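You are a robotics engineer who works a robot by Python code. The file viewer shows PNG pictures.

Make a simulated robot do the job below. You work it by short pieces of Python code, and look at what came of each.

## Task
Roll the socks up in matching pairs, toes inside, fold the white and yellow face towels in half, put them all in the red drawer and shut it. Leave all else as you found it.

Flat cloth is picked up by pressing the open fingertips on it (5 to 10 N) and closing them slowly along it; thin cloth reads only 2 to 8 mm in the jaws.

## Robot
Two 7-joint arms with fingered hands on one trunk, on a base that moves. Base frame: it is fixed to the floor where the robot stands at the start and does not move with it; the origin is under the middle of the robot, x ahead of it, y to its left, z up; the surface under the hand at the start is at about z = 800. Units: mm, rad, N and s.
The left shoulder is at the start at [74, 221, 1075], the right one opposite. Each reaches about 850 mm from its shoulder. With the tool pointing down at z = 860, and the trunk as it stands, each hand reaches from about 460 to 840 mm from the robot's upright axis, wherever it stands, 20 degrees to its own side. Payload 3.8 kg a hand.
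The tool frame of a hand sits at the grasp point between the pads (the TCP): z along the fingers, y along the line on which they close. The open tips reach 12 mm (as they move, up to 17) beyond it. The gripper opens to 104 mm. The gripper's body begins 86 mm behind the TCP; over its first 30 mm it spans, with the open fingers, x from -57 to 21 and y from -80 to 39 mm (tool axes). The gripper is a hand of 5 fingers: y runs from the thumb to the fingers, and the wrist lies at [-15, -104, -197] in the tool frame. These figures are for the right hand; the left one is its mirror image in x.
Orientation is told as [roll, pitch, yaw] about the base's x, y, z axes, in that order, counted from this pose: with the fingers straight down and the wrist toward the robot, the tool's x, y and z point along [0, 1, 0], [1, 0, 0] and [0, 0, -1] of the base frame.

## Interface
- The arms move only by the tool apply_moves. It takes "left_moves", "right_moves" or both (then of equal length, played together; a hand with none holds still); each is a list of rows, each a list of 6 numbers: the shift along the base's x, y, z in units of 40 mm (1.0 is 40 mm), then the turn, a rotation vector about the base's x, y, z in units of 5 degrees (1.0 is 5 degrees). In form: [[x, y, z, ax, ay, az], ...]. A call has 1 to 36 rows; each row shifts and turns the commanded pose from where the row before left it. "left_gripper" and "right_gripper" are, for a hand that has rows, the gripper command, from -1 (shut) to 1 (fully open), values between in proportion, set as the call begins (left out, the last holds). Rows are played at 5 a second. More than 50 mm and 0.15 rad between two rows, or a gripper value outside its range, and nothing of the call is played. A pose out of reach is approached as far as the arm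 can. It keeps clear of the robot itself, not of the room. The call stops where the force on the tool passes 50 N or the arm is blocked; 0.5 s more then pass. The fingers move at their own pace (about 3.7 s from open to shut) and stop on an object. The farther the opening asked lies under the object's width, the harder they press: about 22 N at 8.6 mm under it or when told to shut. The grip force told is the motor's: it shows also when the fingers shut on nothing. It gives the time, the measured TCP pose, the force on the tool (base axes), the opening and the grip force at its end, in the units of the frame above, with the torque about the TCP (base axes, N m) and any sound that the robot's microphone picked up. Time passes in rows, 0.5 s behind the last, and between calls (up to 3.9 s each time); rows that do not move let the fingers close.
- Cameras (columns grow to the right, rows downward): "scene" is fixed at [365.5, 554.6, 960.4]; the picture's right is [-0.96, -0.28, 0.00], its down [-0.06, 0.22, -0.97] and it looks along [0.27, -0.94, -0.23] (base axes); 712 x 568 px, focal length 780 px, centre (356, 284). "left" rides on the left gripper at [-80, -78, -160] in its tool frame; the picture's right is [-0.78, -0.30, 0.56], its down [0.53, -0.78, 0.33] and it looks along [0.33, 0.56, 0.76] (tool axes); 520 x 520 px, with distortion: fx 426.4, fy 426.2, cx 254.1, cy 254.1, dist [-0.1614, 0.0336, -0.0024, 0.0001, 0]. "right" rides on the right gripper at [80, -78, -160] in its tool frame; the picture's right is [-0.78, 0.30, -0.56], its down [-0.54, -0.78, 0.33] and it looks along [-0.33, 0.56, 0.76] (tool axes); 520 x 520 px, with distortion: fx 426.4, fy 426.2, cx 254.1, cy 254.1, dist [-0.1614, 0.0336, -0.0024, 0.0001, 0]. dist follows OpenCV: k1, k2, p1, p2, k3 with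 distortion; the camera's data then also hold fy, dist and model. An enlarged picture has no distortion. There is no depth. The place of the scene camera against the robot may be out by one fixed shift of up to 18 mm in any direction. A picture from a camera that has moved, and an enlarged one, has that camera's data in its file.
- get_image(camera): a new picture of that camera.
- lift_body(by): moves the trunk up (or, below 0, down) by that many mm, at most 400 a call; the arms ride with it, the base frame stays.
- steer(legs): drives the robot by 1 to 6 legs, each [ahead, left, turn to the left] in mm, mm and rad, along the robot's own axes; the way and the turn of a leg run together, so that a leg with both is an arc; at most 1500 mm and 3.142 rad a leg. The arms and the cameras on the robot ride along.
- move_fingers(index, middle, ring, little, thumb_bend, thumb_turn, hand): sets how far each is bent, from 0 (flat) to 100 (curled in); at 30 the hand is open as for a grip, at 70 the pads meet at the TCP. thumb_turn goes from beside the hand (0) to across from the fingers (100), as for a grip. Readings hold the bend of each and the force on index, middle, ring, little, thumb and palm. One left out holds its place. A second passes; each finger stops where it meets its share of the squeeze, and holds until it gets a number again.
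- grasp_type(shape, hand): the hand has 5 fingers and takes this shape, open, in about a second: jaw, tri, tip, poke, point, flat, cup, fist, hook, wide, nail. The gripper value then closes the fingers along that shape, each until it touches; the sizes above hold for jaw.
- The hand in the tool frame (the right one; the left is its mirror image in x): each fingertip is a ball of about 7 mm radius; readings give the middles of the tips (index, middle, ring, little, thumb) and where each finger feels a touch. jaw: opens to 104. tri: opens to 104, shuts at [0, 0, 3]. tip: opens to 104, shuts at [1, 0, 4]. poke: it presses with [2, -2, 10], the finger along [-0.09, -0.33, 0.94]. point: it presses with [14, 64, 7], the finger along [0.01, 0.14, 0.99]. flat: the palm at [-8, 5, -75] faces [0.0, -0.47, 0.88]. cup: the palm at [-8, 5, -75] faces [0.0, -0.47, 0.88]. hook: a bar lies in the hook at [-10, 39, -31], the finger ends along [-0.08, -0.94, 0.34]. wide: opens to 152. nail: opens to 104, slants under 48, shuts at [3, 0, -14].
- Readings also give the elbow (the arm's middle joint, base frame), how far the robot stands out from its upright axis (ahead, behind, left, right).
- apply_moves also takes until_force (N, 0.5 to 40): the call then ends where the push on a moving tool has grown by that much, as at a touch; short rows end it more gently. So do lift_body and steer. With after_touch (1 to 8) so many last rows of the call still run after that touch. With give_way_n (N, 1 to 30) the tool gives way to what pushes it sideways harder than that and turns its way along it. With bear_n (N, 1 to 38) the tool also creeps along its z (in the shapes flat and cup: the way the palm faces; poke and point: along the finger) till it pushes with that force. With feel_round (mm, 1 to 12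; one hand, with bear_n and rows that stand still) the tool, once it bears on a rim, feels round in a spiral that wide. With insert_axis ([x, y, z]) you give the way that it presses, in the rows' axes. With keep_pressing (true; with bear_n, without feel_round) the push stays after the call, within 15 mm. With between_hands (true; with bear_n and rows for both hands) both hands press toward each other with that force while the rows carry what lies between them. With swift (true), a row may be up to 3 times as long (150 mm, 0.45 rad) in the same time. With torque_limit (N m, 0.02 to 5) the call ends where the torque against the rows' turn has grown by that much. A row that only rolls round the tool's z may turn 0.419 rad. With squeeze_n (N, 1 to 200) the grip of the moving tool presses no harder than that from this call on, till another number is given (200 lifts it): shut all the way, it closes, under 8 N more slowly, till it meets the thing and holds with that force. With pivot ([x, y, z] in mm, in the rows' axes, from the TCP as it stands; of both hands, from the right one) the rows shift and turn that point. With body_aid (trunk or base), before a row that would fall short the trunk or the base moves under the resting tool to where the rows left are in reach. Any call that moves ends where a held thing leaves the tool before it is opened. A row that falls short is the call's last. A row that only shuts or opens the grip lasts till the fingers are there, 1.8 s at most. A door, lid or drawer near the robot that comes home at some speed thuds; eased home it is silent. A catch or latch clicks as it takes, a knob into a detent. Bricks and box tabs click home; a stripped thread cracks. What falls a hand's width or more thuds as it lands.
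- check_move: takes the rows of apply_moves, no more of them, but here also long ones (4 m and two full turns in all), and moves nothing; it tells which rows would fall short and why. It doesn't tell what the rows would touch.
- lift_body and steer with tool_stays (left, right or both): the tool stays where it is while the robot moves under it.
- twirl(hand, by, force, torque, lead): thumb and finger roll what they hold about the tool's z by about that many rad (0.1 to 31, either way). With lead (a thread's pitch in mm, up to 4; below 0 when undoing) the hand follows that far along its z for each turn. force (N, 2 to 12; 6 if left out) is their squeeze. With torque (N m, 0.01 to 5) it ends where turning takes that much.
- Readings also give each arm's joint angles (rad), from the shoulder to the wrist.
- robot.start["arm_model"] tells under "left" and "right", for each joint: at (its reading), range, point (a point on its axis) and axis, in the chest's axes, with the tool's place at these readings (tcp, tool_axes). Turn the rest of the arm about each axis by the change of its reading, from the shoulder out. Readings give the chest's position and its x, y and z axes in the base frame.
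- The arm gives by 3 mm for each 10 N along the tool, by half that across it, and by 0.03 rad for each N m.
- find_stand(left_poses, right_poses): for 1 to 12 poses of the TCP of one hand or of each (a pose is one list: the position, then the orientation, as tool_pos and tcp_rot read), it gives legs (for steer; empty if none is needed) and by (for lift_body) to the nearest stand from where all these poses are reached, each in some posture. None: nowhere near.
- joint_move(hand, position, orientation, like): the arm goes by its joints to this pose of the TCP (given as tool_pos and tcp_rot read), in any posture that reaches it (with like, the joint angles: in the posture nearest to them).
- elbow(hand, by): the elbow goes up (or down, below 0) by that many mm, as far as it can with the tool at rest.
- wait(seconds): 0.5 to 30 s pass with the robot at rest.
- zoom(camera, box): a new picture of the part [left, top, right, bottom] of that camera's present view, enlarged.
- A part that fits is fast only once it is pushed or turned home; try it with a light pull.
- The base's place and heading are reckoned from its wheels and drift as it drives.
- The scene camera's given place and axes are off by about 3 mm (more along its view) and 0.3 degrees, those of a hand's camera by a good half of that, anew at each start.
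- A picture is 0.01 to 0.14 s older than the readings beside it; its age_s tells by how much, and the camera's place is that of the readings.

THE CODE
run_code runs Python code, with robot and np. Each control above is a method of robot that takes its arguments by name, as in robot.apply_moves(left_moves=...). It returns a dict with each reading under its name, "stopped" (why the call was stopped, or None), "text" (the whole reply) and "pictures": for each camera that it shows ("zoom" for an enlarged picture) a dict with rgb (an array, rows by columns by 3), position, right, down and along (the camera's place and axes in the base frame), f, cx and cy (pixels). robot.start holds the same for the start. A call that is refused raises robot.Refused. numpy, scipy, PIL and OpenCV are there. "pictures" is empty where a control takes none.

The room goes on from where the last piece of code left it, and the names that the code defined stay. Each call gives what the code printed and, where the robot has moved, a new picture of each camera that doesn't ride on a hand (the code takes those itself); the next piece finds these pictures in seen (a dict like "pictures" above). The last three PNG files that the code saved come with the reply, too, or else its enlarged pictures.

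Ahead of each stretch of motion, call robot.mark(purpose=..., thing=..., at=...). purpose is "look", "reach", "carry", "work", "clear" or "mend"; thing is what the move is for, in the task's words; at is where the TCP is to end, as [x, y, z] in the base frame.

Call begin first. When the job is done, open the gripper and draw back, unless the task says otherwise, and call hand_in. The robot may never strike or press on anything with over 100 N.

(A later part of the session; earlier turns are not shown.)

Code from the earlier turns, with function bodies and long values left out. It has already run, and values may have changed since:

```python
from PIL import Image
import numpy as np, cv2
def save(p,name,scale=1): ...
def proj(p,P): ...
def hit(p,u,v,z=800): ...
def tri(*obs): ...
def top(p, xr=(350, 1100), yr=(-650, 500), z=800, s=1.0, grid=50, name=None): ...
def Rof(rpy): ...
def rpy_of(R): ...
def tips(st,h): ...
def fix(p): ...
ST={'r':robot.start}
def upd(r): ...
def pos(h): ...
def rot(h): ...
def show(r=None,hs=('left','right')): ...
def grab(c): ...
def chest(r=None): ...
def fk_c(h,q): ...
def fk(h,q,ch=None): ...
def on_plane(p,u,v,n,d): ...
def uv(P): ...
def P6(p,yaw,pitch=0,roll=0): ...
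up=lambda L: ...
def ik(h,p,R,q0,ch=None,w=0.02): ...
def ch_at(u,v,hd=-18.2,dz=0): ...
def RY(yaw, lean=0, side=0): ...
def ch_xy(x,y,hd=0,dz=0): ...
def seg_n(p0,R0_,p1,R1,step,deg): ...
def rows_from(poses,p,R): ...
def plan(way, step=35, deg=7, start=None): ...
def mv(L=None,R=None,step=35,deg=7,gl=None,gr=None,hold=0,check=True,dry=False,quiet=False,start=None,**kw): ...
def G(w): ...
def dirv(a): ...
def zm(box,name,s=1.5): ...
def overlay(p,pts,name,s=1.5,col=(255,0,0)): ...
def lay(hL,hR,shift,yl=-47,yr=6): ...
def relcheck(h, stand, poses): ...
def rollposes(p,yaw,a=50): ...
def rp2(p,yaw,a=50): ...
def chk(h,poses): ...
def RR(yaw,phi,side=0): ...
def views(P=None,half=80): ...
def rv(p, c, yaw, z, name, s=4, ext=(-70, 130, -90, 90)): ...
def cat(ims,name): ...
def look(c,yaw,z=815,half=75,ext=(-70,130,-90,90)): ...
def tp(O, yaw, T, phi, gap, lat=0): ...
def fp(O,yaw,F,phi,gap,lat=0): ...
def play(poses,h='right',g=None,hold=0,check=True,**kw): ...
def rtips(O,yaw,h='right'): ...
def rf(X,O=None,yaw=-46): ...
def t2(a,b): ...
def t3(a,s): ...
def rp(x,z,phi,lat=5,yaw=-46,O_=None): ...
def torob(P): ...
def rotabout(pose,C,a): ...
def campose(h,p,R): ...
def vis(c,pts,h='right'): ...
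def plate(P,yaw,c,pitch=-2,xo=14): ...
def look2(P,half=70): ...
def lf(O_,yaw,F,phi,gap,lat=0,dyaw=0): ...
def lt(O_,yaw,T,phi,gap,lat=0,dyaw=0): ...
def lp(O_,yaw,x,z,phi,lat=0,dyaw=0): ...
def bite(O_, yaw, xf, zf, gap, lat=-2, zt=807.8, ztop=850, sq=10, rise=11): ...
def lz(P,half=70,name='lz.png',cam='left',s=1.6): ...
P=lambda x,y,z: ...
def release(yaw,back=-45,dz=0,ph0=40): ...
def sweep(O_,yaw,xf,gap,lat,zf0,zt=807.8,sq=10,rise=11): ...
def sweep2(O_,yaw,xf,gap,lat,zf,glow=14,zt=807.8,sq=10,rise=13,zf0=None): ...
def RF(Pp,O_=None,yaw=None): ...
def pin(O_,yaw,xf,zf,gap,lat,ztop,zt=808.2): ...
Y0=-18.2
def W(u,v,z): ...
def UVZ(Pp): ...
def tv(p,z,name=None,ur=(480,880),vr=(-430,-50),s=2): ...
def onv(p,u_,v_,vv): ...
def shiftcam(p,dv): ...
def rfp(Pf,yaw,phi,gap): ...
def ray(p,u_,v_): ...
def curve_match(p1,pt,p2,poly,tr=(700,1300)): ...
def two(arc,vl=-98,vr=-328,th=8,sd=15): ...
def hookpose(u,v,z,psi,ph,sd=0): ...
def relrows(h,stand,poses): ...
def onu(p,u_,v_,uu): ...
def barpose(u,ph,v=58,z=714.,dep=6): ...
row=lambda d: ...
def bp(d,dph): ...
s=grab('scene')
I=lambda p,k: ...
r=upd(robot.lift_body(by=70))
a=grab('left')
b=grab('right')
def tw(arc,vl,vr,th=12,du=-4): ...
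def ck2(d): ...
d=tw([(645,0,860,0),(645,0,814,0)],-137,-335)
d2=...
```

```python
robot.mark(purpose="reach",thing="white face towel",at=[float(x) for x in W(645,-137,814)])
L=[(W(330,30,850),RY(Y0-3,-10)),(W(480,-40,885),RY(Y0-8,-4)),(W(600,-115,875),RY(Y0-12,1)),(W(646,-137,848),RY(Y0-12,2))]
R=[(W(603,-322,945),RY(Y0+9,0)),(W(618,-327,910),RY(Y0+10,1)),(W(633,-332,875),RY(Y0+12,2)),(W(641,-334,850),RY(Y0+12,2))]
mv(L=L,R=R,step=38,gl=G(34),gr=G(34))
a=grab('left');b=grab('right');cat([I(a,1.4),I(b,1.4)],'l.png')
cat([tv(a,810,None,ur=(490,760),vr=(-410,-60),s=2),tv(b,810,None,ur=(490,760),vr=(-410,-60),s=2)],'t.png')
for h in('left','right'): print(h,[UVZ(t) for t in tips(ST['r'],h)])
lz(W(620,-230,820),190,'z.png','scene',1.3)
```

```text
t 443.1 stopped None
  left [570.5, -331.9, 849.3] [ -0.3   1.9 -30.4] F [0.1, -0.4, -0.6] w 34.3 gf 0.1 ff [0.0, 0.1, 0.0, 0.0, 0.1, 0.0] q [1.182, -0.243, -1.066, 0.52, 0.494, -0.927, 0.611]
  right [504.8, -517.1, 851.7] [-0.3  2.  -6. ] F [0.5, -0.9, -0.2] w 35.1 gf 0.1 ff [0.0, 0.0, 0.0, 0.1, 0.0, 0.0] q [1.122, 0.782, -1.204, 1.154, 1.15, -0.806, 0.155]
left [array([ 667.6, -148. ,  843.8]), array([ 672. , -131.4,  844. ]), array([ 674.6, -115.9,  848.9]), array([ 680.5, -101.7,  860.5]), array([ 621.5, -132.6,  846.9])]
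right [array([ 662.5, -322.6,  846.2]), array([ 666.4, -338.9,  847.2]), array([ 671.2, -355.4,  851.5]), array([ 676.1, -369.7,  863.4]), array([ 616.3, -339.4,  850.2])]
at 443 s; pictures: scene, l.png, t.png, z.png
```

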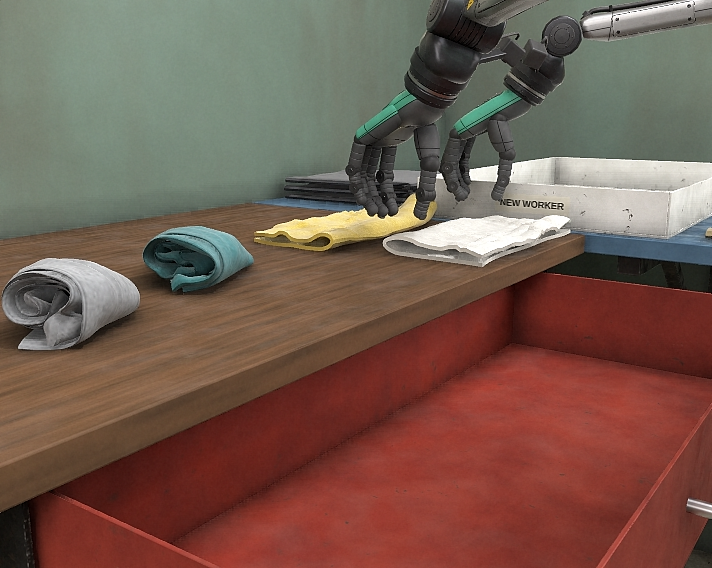

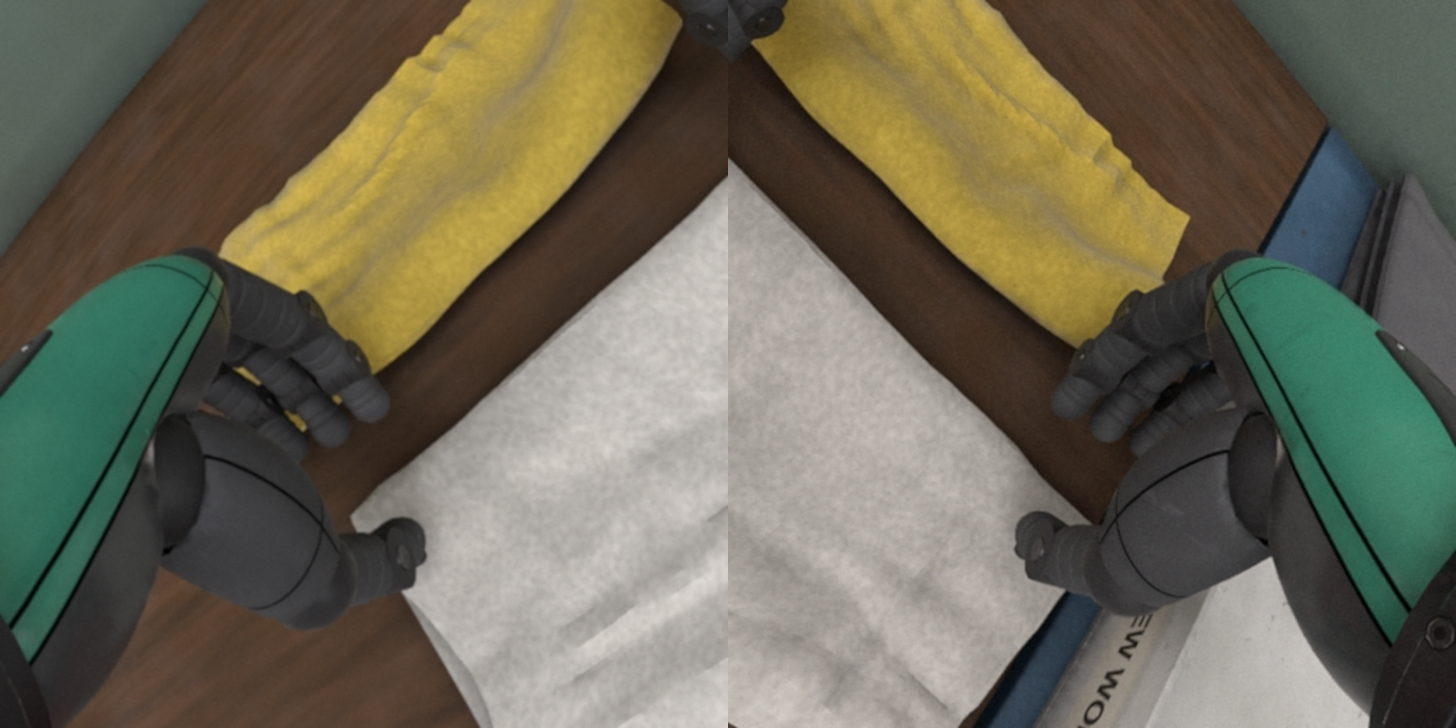

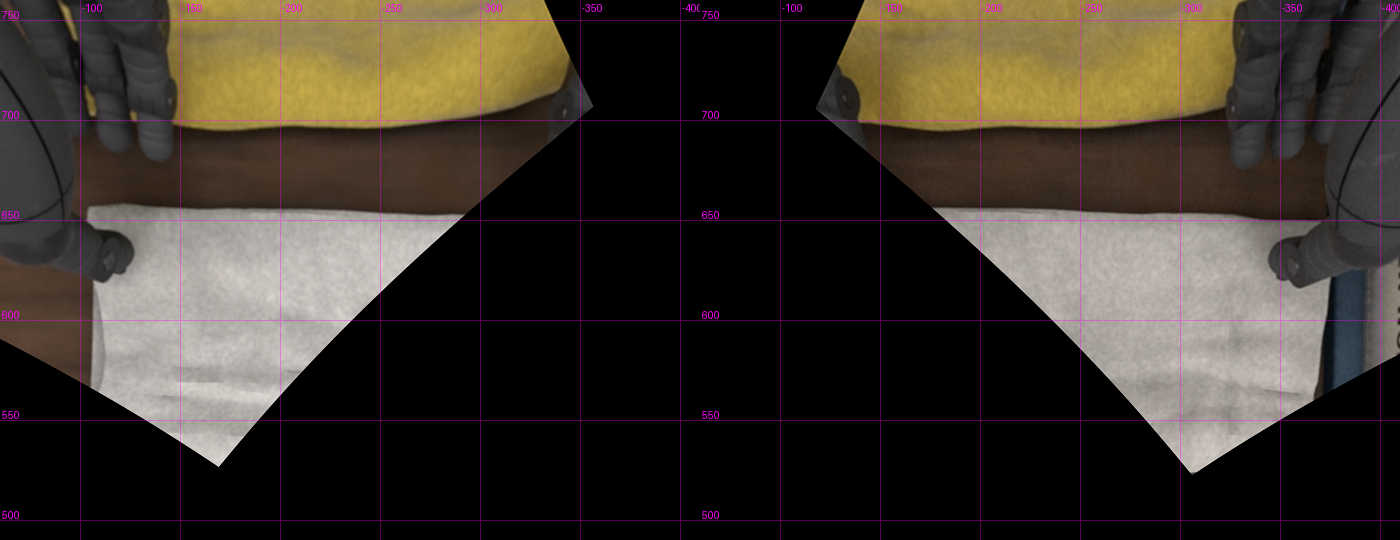

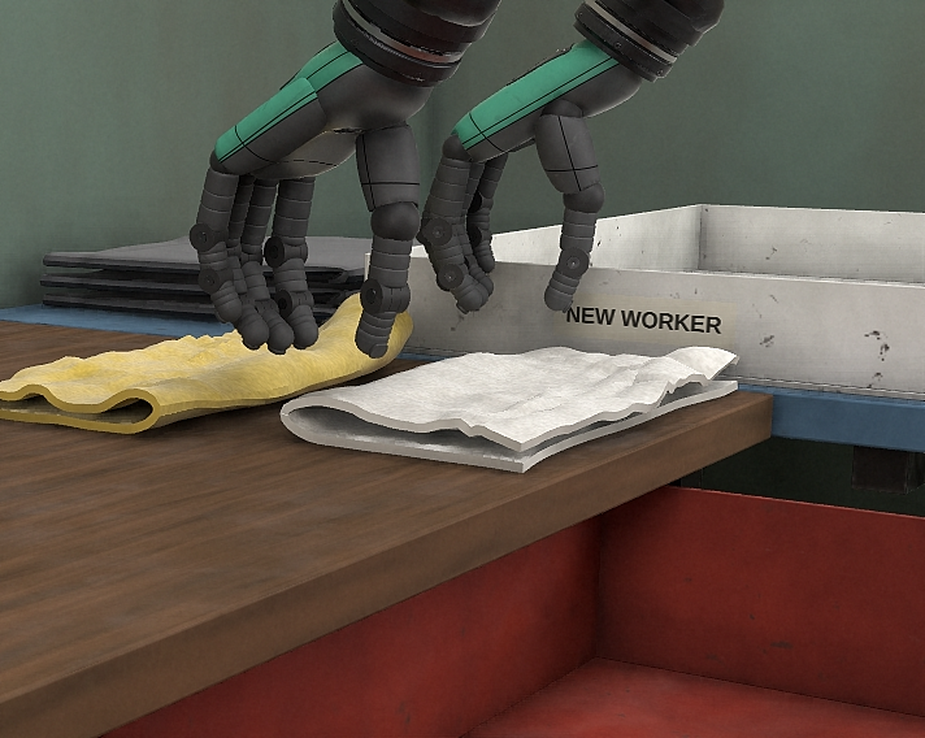

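```python
mv(L=[(W(647,-137,822),RY(Y0-12,2))],R=[(W(641.5,-335,823),RY(Y0+12,2))],step=14,quiet=True)
r=upd(robot.apply_moves(left_moves=[[0.]*6]*5,right_moves=[[0.]*6]*5,bear_n=6));show(r)
for h in('left','right'): print(h,[UVZ(t) for t in tips(ST['r'],h)[[0,1,4]]])
a=grab('left');b=grab('right');cat([I(a,1.4),I(b,1.4)],'l.png')
lz(W(630,-200,820),130,'z.png','scene',1.3)
```

```text
t 445.1 stopped None
  left [569.0, -330.4, 818.1] [  0.4   2.1 -29.9] F [0.5, -0.3, 0.0] w 34.3 gf 0.1 ff [0.1, 0.1, 0.1, 0.0, 0.0, 0.1] q [1.236, -0.422, -0.955, 0.124, 0.445, -0.733, 0.515]
  right [504.8, -519.5, 817.7] [-0.3  2.  -6. ] F [0.2, -1.0, 0.7] w 35.1 gf 0.0 ff [0.0, 0.1, 0.0, 0.0, 0.0, 0.1] q [1.08, 0.737, -1.203, 1.07, 1.154, -0.744, 0.112]
left [array([ 665.8, -146.8,  812.5]), array([ 670. , -130.1,  812.9]), array([ 619.6, -131.8,  815.8])]
right [array([ 663.3, -324.9,  812.2]), array([ 667.1, -341.1,  813.2]), array([ 617. , -341.7,  816.2])]
at 445 s; pictures: scene, l.png, z.png
```

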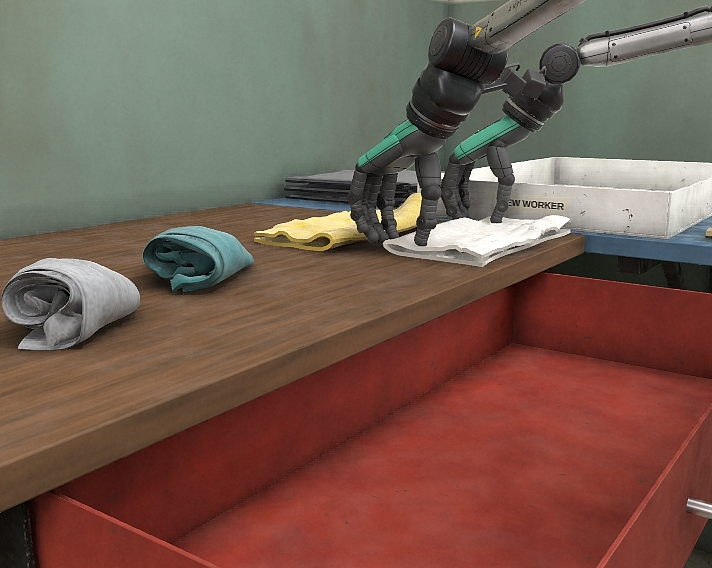

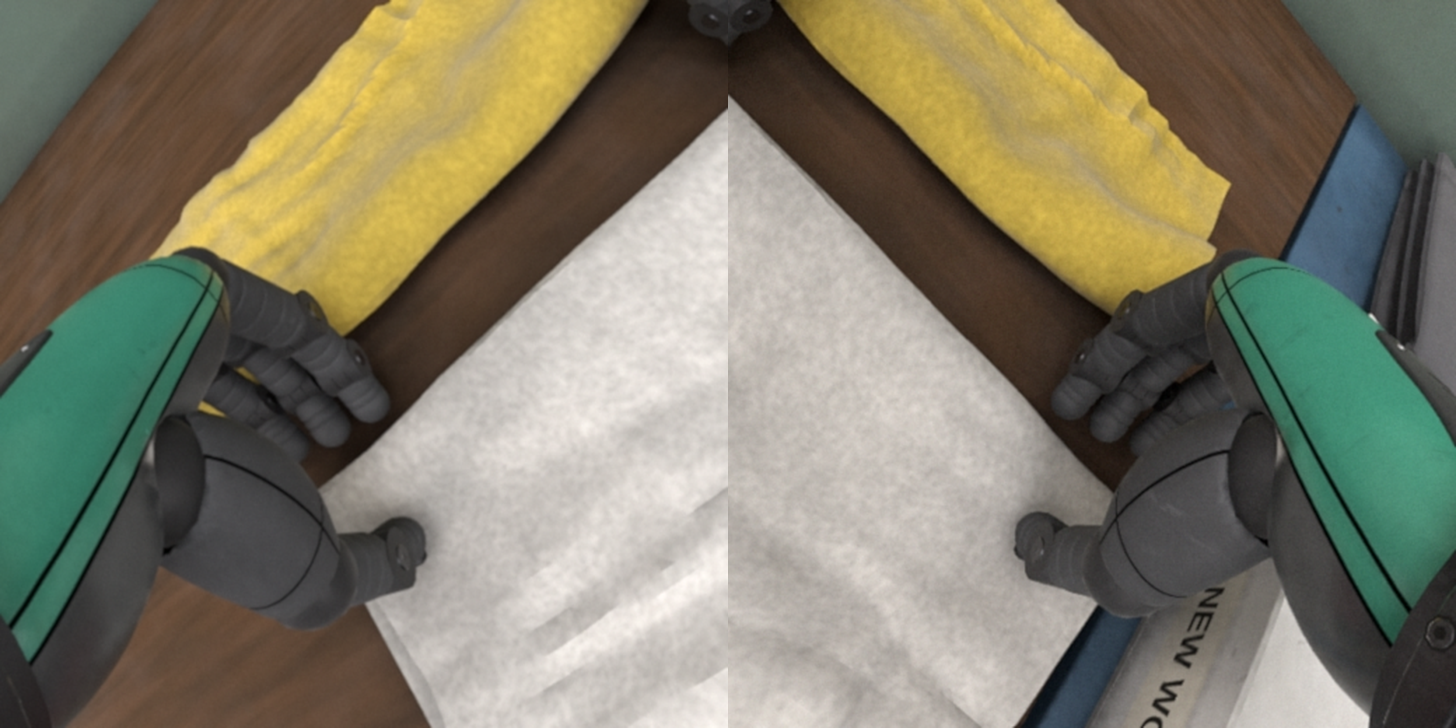

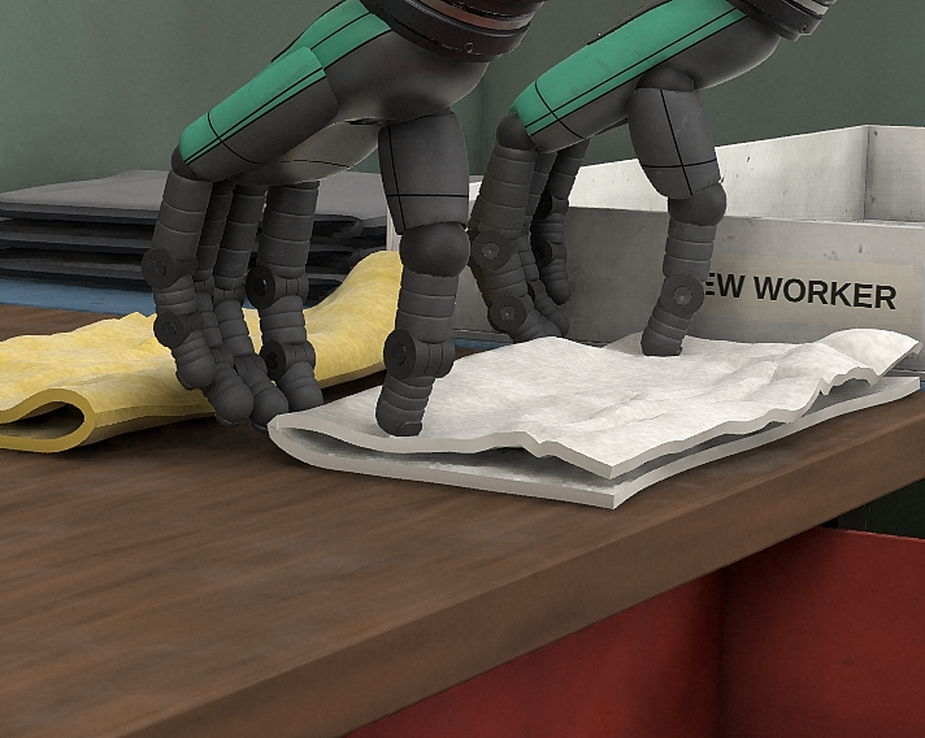

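```python
print(robot.check_move(left_moves=[[0,0,-0.1,0,0,0]]*3)['text'][:600])
print(ST['r']['chest position'],ST['r']['trunk travel left (down, up)'])
```

```text
left hand would fall short: row 1, 3 (row 1: joint 2 at its end (1 is at the shoulder); short by 4.0 mm and 0.0 rad; the last pose is in reach with the trunk moved by -100.0 mm; with body_aid the robot looks for a place from which the rows are in reach)
left fingertips at the last pose, as now bent (base frame): [[588.0, -348.0, 801.0], [596.0, -334.0, 801.0], [604.0, -320.0, 805.0], [614.0, -308.0, 817.0], [548.0, -319.0, 804.0]]
[-16.0, -32.4, 1219.7] [-291.0, 165.0]
at 445 s; pictures: scene
```

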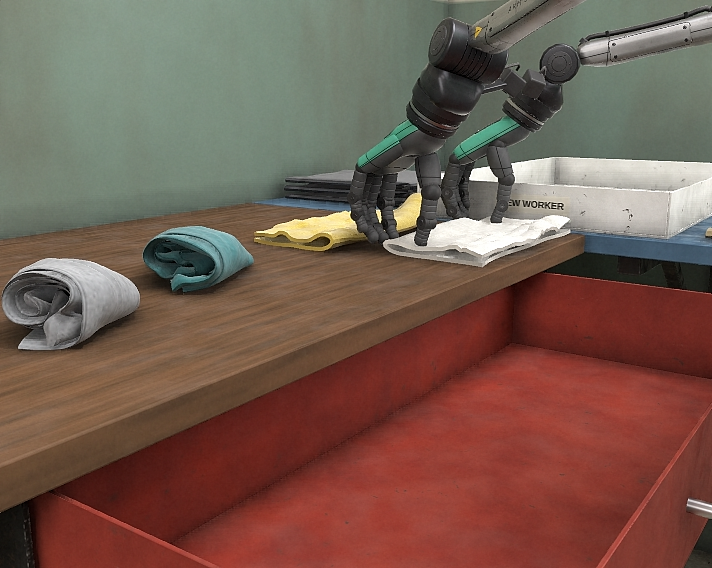

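```python
r=upd(robot.lift_body(by=-60,tool_stays='both'));show(r)
print(r['chest position'],r['trunk travel left (down, up)'],r['stands out'])
for h in('left','right'): print(h,[UVZ(t) for t in tips(ST['r'],h)[[0,1,4]]])
print(robot.check_move(left_moves=[[0,0,-0.1,0,0,0]]*3)['text'][:300])
d2=tw([(600,20,930,10),(420,130,930,15),(295,130,800,20),(292,130,772,20),(385,130,682,20)],-137,-335)
print(ck2(d2))
```

```text
t 445.7 stopped None
  left [569.0, -330.4, 818.2] [  0.4   2.1 -29.9] F [0.4, -0.4, 0.5] w 31.6 gf 0.1 ff [0.1, 0.0, 0.0, 0.0, 0.0, 0.0] q [1.236, -0.422, -0.955, 0.126, 0.445, -0.735, 0.515]
  right [504.6, -519.4, 817.8] [-0.3  2.1 -6. ] F [0.5, -0.9, 0.8] w 35.1 gf 0.0 ff [0.0, 0.0, 0.0, 0.1, 0.0, 0.0] q [1.08, 0.737, -1.204, 1.07, 1.152, -0.744, 0.112]
[-16.1, -32.4, 1219.7] [-291.0, 165.0] [700.0, 360.0, 340.0, 470.0]
left [array([ 665.8, -146.8,  812.6]), array([ 670. , -130.1,  813. ]), array([ 619.9, -131.1,  815.7])]
right [array([ 663.1, -324.8,  812.3]), array([ 666.9, -341.1,  813.3]), array([ 616.8, -341.7,  816.3])]
left hand would fall short: row 2 (row 2: joint 2 at its end (1 is at the shoulder); short by 4.0 mm and 0.0 rad; the last pose is in reach with the trunk moved by -100.0 mm; with body_aid the robot looks for a place from which the rows are in reach)
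left fingertips at the last pose, as now bent (ba
every row is in reach
left fingertips at the last pose, as now bent (base frame): [[379.0, -143.0, 669.0], [387.0, -128.0, 669.0], [397.0, -115.0, 673.0], [409.0, -105.0, 684.0], [342.0, -114.0, 686.0]]
right fingertips at the last pose, as now bent (base frame): [[319.0, -310.0, 670.0], [317.0, -327.0, 670.0], [318.0, -344.0, 673.0], [322.0, -360.0, 684.0], [273.0, -311.0, 687.0]]
at 446 s; pictures: scene
```

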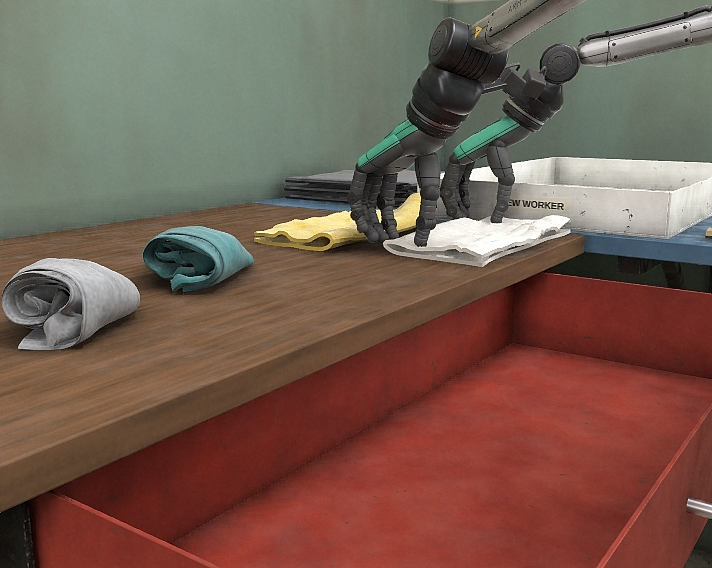

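```python
print(r['text'][:900])
```

```text
time: 445.7
left_tool_pos: [569.0, -330.4, 818.2]
left_tcp_rot: [0.007, 0.037, -0.522]
left_wrist_force: [0.4, -0.4, 0.5]
left_moment: [0.04, 0.04, 0.01]
left_gripper_width: 31.6
left_finger_force: 0.1
left_shape: jaw
left_bend: [57.0, 57.0, 57.0, 57.0, 59.0, 100.0]
left_finger forces: [0.1, 0.0, 0.0, 0.0, 0.0, 0.0]
left_fingertips: [[-6.0, 24.0, 4.7], [11.2, 24.7, 4.4], [26.9, 23.8, -0.5], [41.9, 26.2, -12.3], [0.1, -24.3, 3.4]]
left_joint angles: [1.236, -0.422, -0.955, 0.126, 0.445, -0.735, 0.515]
left_elbow: [277.1, -47.2, 1131.0]
left hand out of reach, approached as far as the arm can: row 1
right_tool_pos: [504.6, -519.4, 817.8]
right_tcp_rot: [-0.005, 0.036, -0.104]
right_wrist_force: [0.5, -0.9, 0.8]
right_moment: [0.1, 0.07, 0.08]
right_gripper_width: 35.1
right_finger_force: 0.0
right_shape: jaw
right_bend: [57.0, 57.0, 57.0, 57.0, 57.0, 100.0]
right_finger forces: [0.0, 0.0,
at 446 s; pictures: none, as the robot has not moved
```

```python
p0=pos('left')
for sd,th in((-4,12),(-6,13),(-8,14)):
    Rn=RY(Y0-th,2,sd)
    ps=[(p0+[0,0,-1],Rn),(p0+[0,0,-5],Rn),(p0+[0,0,-9],Rn),(p0+[0,0,-9]-14*dirv(Y0-th),Rn),(p0+[0,0,40]-24*dirv(Y0-th),Rn),(p0+[0,0,110]-70*dirv(Y0-th),Rn)]
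    print(sd,th,chk('left',ps))
```

```text
-4 12 every row is in reach
-6 13 every row is in reach
-8 14 every row is in reach
at 446 s; pictures: scene
```

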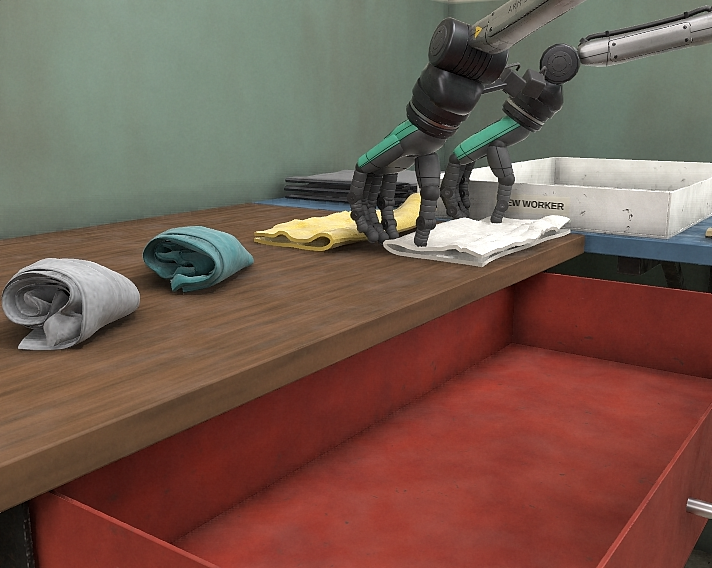

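```python
Rl=RY(Y0-13,2,-6)
rl=rows_from([(pos('left')+[0,0,-1.5],RY(Y0-12.5,2,-3)),(pos('left')+[0,0,-2.5],Rl)],pos('left'),rot('left'))+[[0.]*6]*5
rr=[[0,0,-0.03,0,0,0]]*2+[[0.]*6]*5
r=upd(robot.apply_moves(left_moves=rl,right_moves=rr,bear_n=6));show(r)
print([l for l in r['text'].split('\n') if 'reach' in l])
for h in('left','right'): print(h,[UVZ(t) for t in tips(ST['r'],h)[[0,1,4]]])
a=grab('left');b=grab('right');cat([I(a,1.4),I(b,1.4)],'l.png')
lz(W(630,-200,820),130,'z.png','scene',1.3)
```

```text
t 446.5 stopped None
  left [569.3, -330.5, 816.3] [ -1.    2.1 -30. ] F [-0.3, -0.1, 1.1] w 34.6 gf 0.2 ff [0.0, 0.1, 0.0, 0.0, 0.0, 0.0] q [1.23, -0.412, -0.937, 0.129, 0.463, -0.721, 0.497]
  right [504.1, -519.6, 815.9] [-0.3  2.  -6. ] F [0.2, -0.9, 4.1] w 35.1 gf 0.0 ff [0.0, 0.0, 0.0, 0.0, 0.0, 0.1] q [1.077, 0.735, -1.203, 1.063, 1.154, -0.74, 0.108]
['left hand out of reach, approached as far as the arm can: row 1 (row 1: joint 2 at its end (1 is at the shoulder); short by 1.0 mm and 0.035 rad)']
left [array([ 666.1, -147. ,  810.8]), array([ 670.3, -130.3,  810.8]), array([ 619.9, -130.8,  814.7])]
right [array([ 662.7, -325.2,  810.4]), array([ 666.5, -341.4,  811.4]), array([ 616.4, -342. ,  814.4])]
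at 446 s; pictures: scene, l.png, z.png
```

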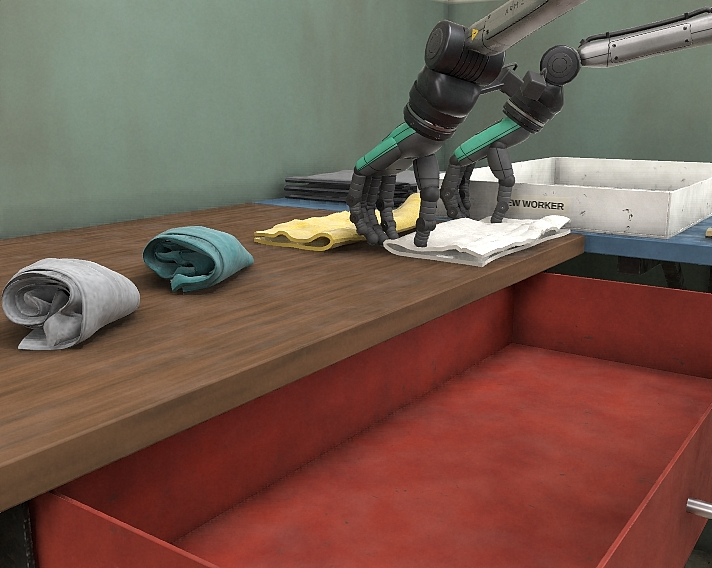

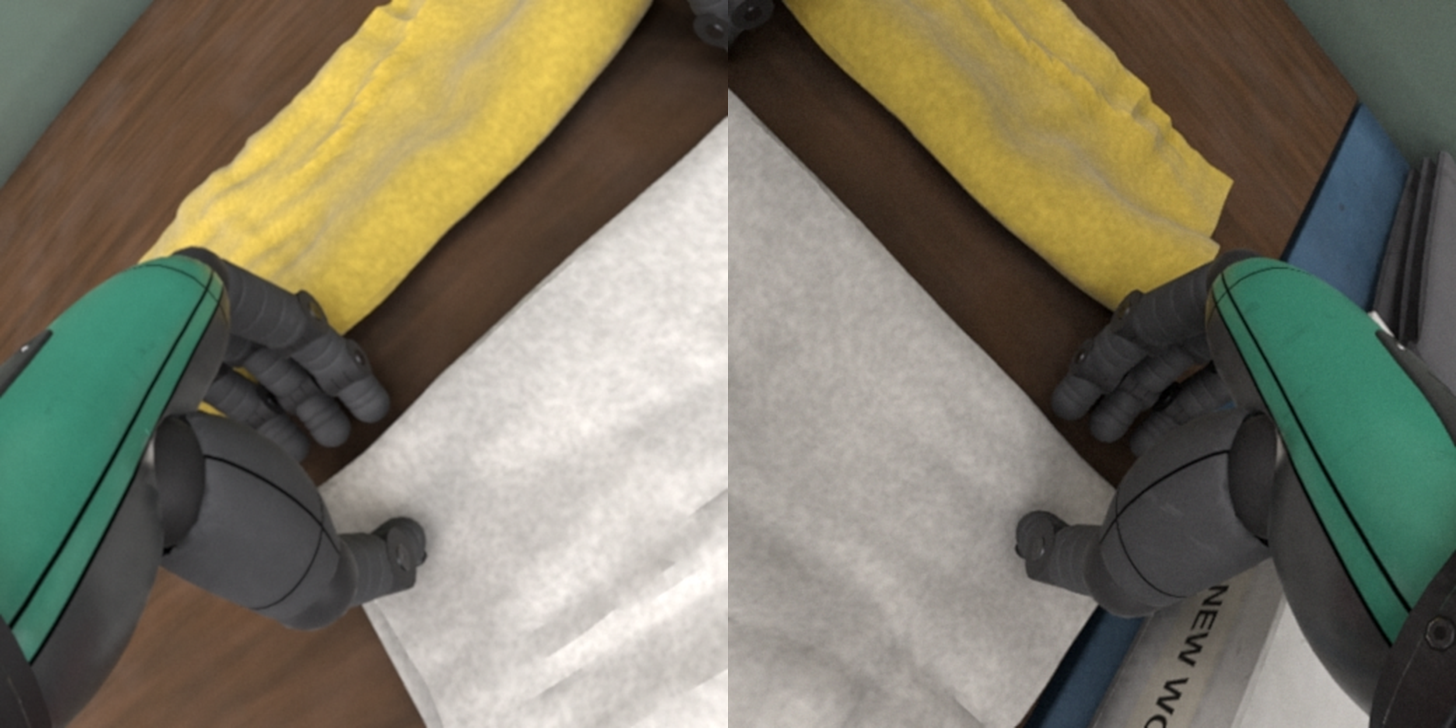

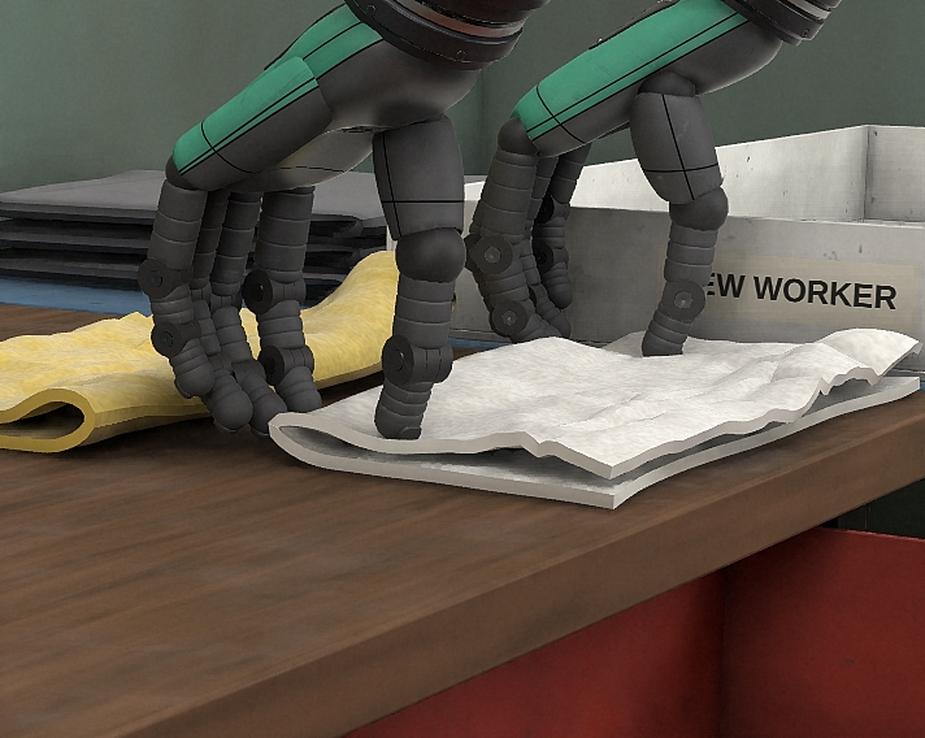

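```python
p0=pos('left')
ps=[(p0+[0,0,0.3],RY(Y0-12.5,2,-3)),(p0+[0,0,0],RY(Y0-13.3,2,-5.5)),(p0+[0,0,-1],RY(Y0-14,2.5,-8))]
r=play(ps,h='left',hold=1)
print([l for l in r['text'].split('\n') if 'reach' in l], r['chest position'])
for h in('left','right'): print(h,[UVZ(t) for t in tips(ST['r'],h)[[0,1,2,4]]])
```

```text
t 447.7 stopped None
  left [568.8, -329.9, 815.9] [ -7.7   2.2 -32.4] F [0.9, -0.5, 1.8] w 32.4 gf 0.1 ff [0.0, 0.0, 0.1, 0.0, 0.0, 0.0] q [1.119, -0.246, -0.902, 0.438, 0.531, -0.787, 0.45]
[] [-16.4, -32.2, 1219.3]
left [array([ 664.9, -147.9,  811.1]), array([ 669.7, -131.5,  809.1]), array([ 672.9, -115.6,  811.9]), array([ 620. , -130.6,  813.7])]
right [array([ 662.8, -325.1,  810.9]), array([ 666.7, -341.4,  811.9]), array([ 671.6, -357.9,  816.1]), array([ 616.6, -342. ,  814.9])]
at 448 s; pictures: scene
```

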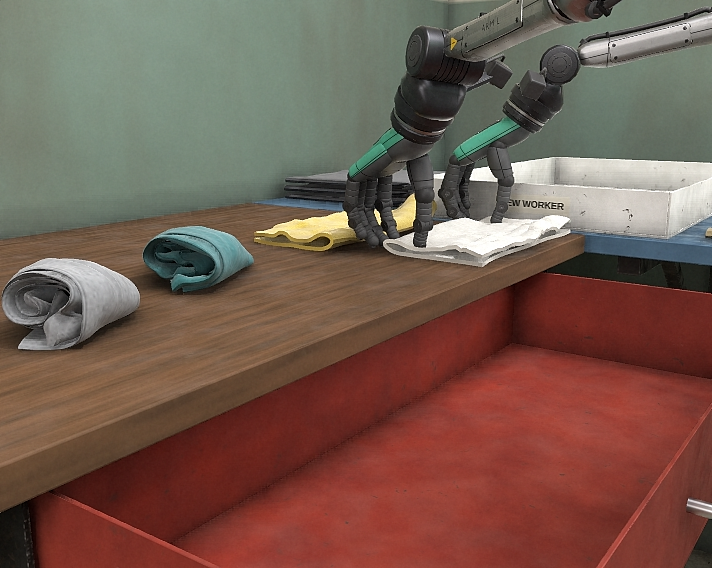

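```python
def closerows(h,yaw,n,sgn=-1,dz0=0,hold=3):
    d=dirv(yaw)*2.75*sgn/40
    rows=[[float(d[0]),float(d[1]),0.,0,0,0] for i in range(n)]+[[0.]*6]*hold
    rows[0][2]=dz0/40
    return rows
r=upd(robot.apply_moves(left_moves=closerows('left',Y0-14,5,dz0=-1.0),right_moves=closerows('right',Y0+12,5),left_gripper=-1,right_gripper=-1,bear_n=5,squeeze_n=16));show(r)
print([l for l in r['text'].split('\n') if 'reach' in l])
for h in('left','right'): print(h,[UVZ(t) for t in tips(ST['r'],h)[[0,1,4]]])
a=grab('left');b=grab('right');cat([I(a,1.4),I(b,1.4)],'l.png')
lz(W(630,-200,820),130,'z.png','scene',1.3)
```

```text
t 449.9 stopped None
  left [556.9, -324.9, 816.5] [ -7.8   1.9 -32.5] F [1.0, -2.4, 4.8] w 0.0 gf 15.9 ff [0.0, 0.0, 0.1, 0.0, 0.0, 0.1] q [1.04, -0.159, -0.925, 0.653, 0.482, -0.864, 0.527]
  right [490.2, -517.3, 816.8] [ 0.2  2.1 -6.1] F [-0.2, -0.8, 6.5] w 0.0 gf 16.5 ff [0.0, 0.0, 0.1, 0.0, 0.0, 0.0] q [1.054, 0.787, -1.199, 1.145, 1.143, -0.742, 0.147]
[]
left [array([ 634.9, -141.6,  812.1]), array([ 638.9, -127. ,  810.5]), array([ 619.6, -133. ,  813.1])]
right [array([ 629.5, -327.7,  811.6]), array([ 633.1, -349. ,  811.9]), array([ 618. , -340.8,  814.1])]
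at 450 s; pictures: scene, l.png, z.png
```

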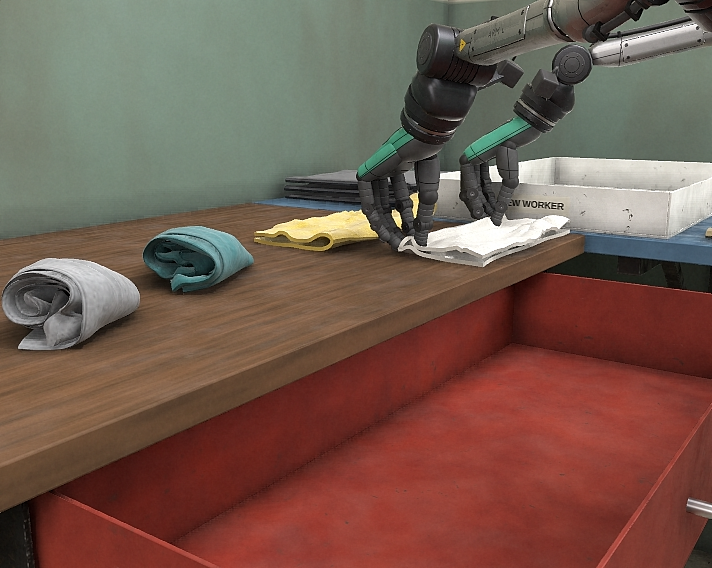

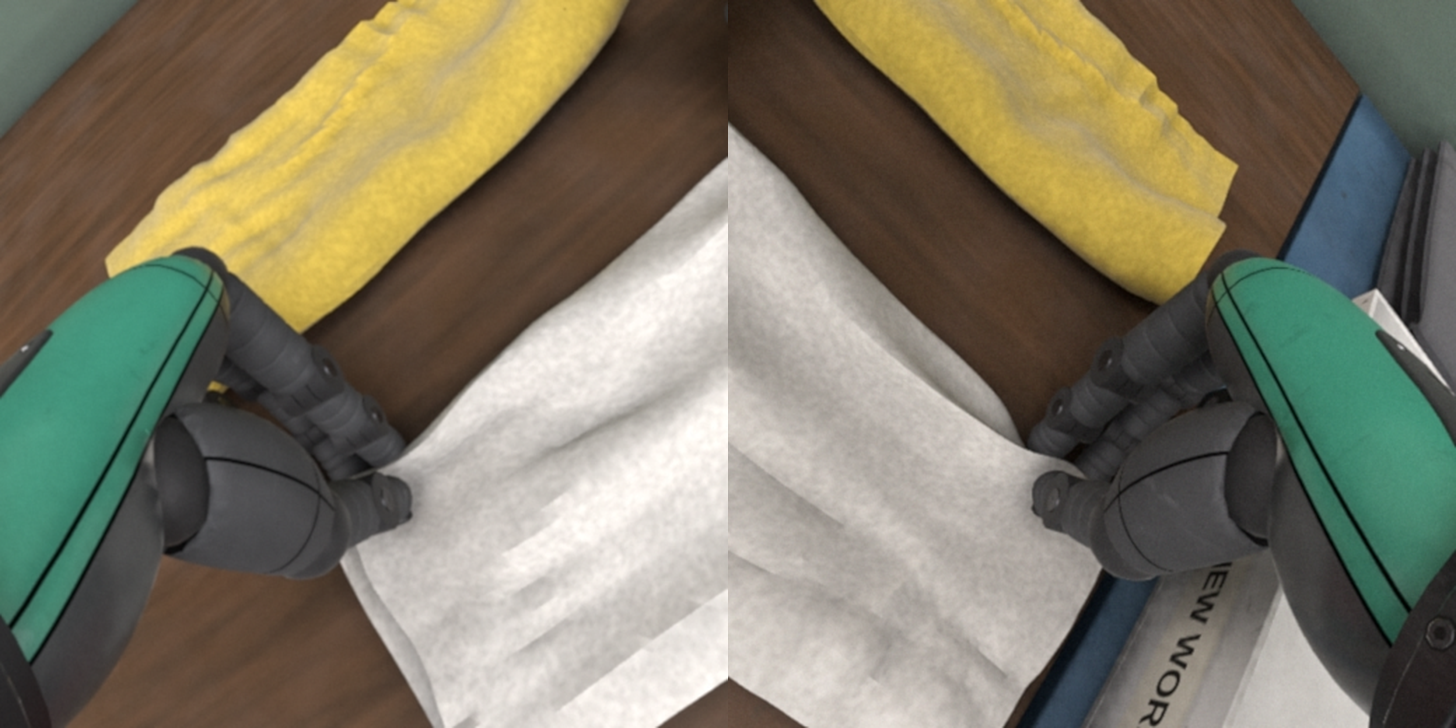

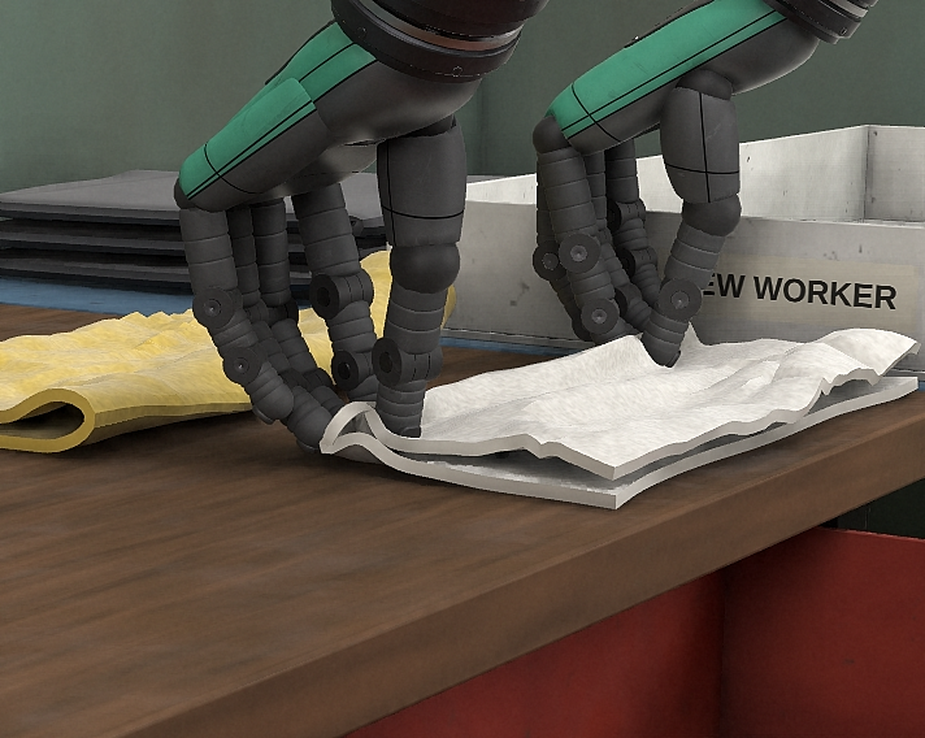

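```python
pl=UVZ(pos('left'));pr=UVZ(pos('right'));print(pl,pr)
robot.mark(purpose="carry",thing="white face towel",at=[float(x) for x in W(400,-5,685)])
def tw2(arc,pl,pr,thl=14,thr=12,sl=-8,sr=0):
    # arc: (du, dv, z, lean, k) ; k scales the left side lean
    return dict(L=[(W(pl[0]+du,pl[1]+dv,z),RY(Y0-thl,ph,sl*k)) for du,dv,z,ph,k in arc],R=[(W(pr[0]+du,pr[1]+dv,z),RY(Y0+thr,ph,sr*k)) for du,dv,z,ph,k in arc])
mv(**tw2([(-2,0,828,2,1),(-10,2,855,3,1),(-28,6,890,5,0.8),(-50,14,920,7,0.6)],pl,pr),step=16)
a=grab('left');b=grab('right');cat([I(a,1.4),I(b,1.4)],'l.png')
lz(W(580,-200,860),170,'z.png','scene',1.3)
```

```text
[ 630.5 -134.7  816.5] [ 627.2 -338.3  816.8]
t 452.2 stopped None
  left [514.2, -295.4, 915.9] [ -5.1   7.4 -32.1] F [-1.2, -3.9, -0.7] w 0.0 gf 15.7 ff [0.0, 0.0, 0.0, 0.1, 0.0, 0.0] q [1.148, 0.079, -1.105, 1.182, 0.668, -1.283, 0.75]
  right [447.6, -488.4, 916.4] [-0.4  6.7 -6.2] F [1.6, 2.2, -0.6] w 0.0 gf 16.2 ff [0.0, 0.1, 0.0, 0.1, 0.0, 0.0] q [1.143, 0.983, -1.155, 1.541, 1.129, -1.049, 0.335]
at 453 s; pictures: scene, l.png, z.png
```

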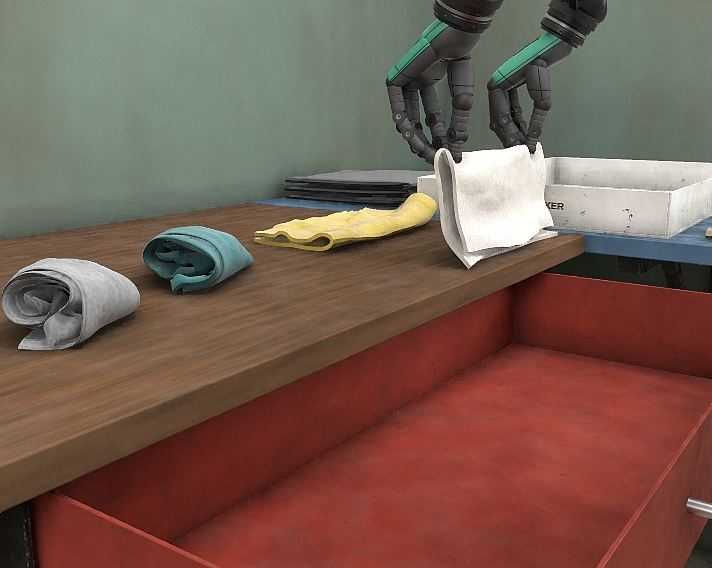

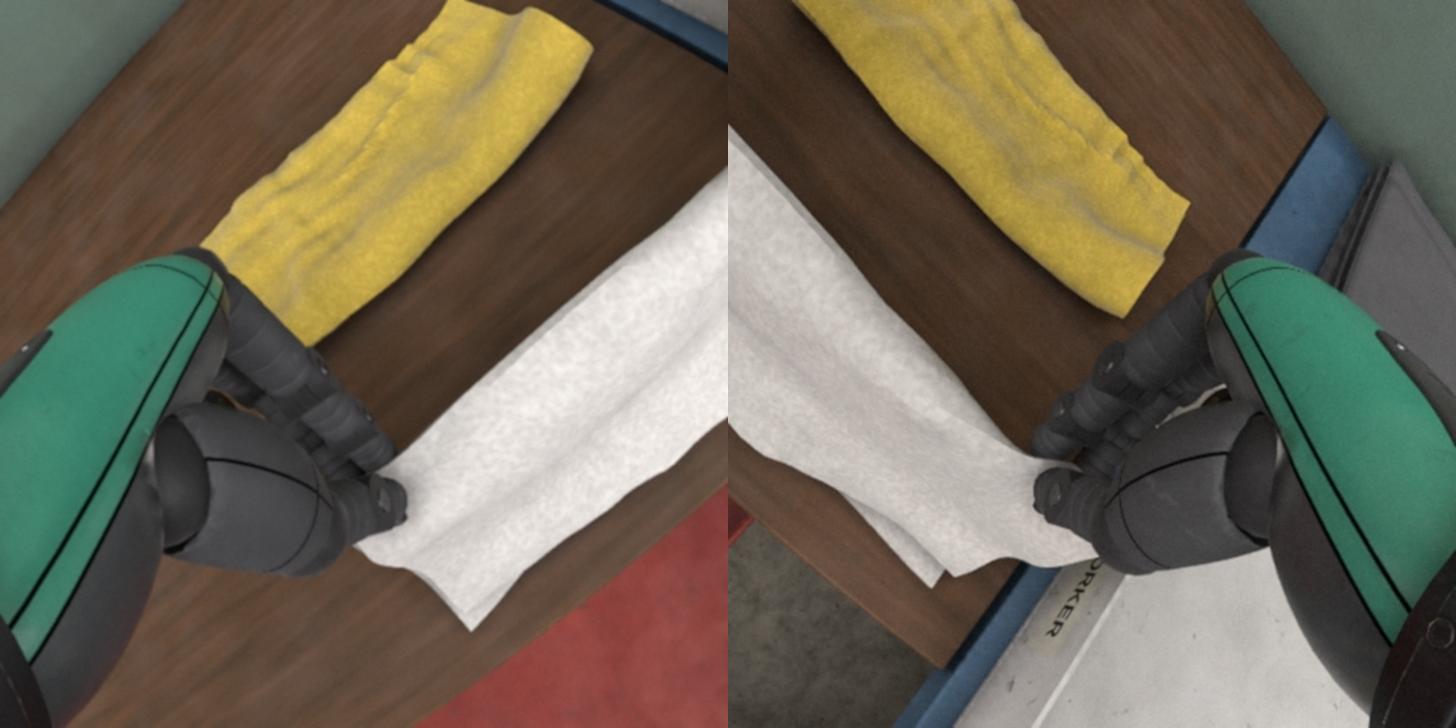

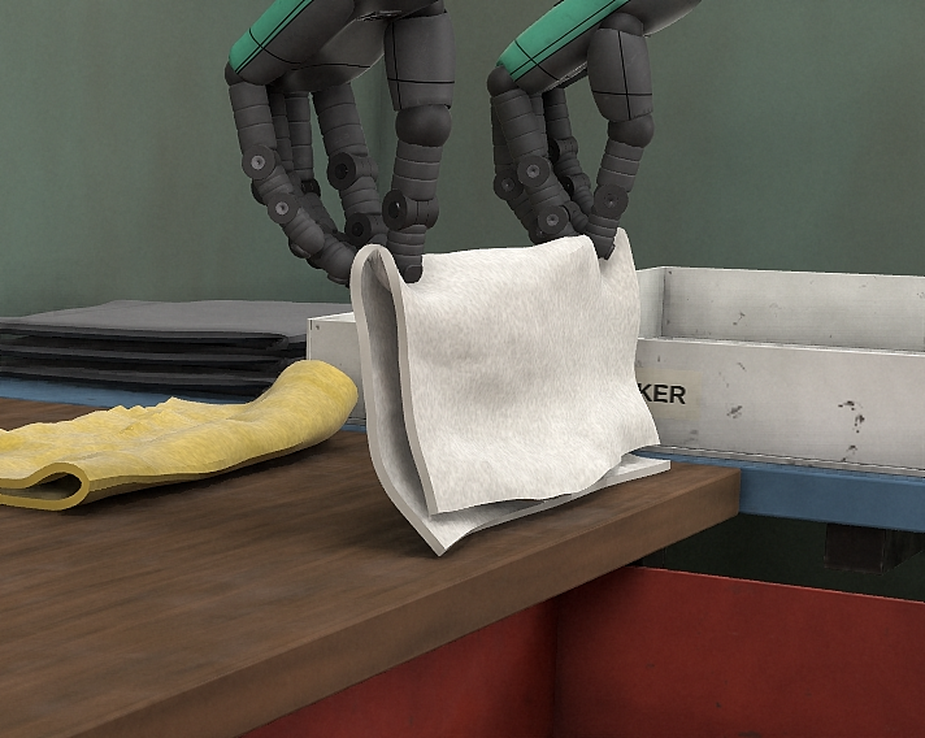

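```python
pl=UVZ(pos('left'));pr=UVZ(pos('right'));print(pl,pr)
def tw3(arc,sp):
    # arc: (u, vleft, z, lean, yawL, yawR, side)
    return dict(L=[(W(u,v,z),RY(Y0+yl,ph,sd)) for u,v,z,ph,yl,yr,sd in arc],R=[(W(u-3,v-sp,z),RY(Y0+yr,ph,0)) for u,v,z,ph,yl,yr,sd in arc])
sp=pl[1]-pr[1]-2.5;print(sp)
for vv in (275,240):
    arc=[(560,-100,950,8,-14,12,-3),(480,0,955,10,-13,13,0),(400,130,945,13,-12,14,0),(335,vv-30,900,16,-12,14,0),(305,vv,840,18,-12,14,0),(302,vv,797,20,-12,14,0),(345,vv,735,20,-12,14,0),(400,vv,690,15,-12,14,0)]
    print(vv,ck2(tw3(arc,sp))[:700]);print()
```

```text
[ 580.7 -120.   915.9] [ 577.8 -324.2  916.4]
201.7
275 every row is in reach
left fingertips at the last pose, as now bent (base frame): [[470.0, 134.0, 684.0], [476.0, 145.0, 684.0], [480.0, 162.0, 690.0], [492.0, 171.0, 701.0], [458.0, 144.0, 689.0]]
right fingertips at the last pose, as now bent (base frame): [[404.0, -48.0, 684.0], [402.0, -66.0, 684.0], [398.0, -83.0, 690.0], [402.0, -97.0, 701.0], [390.0, -54.0, 690.0]]

240 every row is in reach
left fingertips at the last pose, as now bent (base frame): [[459.0, 101.0, 684.0], [465.0, 112.0, 684.0], [469.0, 128.0, 690.0], [481.0, 138.0, 701.0], [447.0, 111.0, 689.0]]
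right fingertips at the last pose, as now bent (base frame): [[393.0, -81.0, 684.0], [391.0, -99.0, 684.0], [387.0, -116.0, 690.0], [391.0, -130.0, 701.0], [379.0, -87.0, 690.0]]
at 453 s; pictures: scene
```

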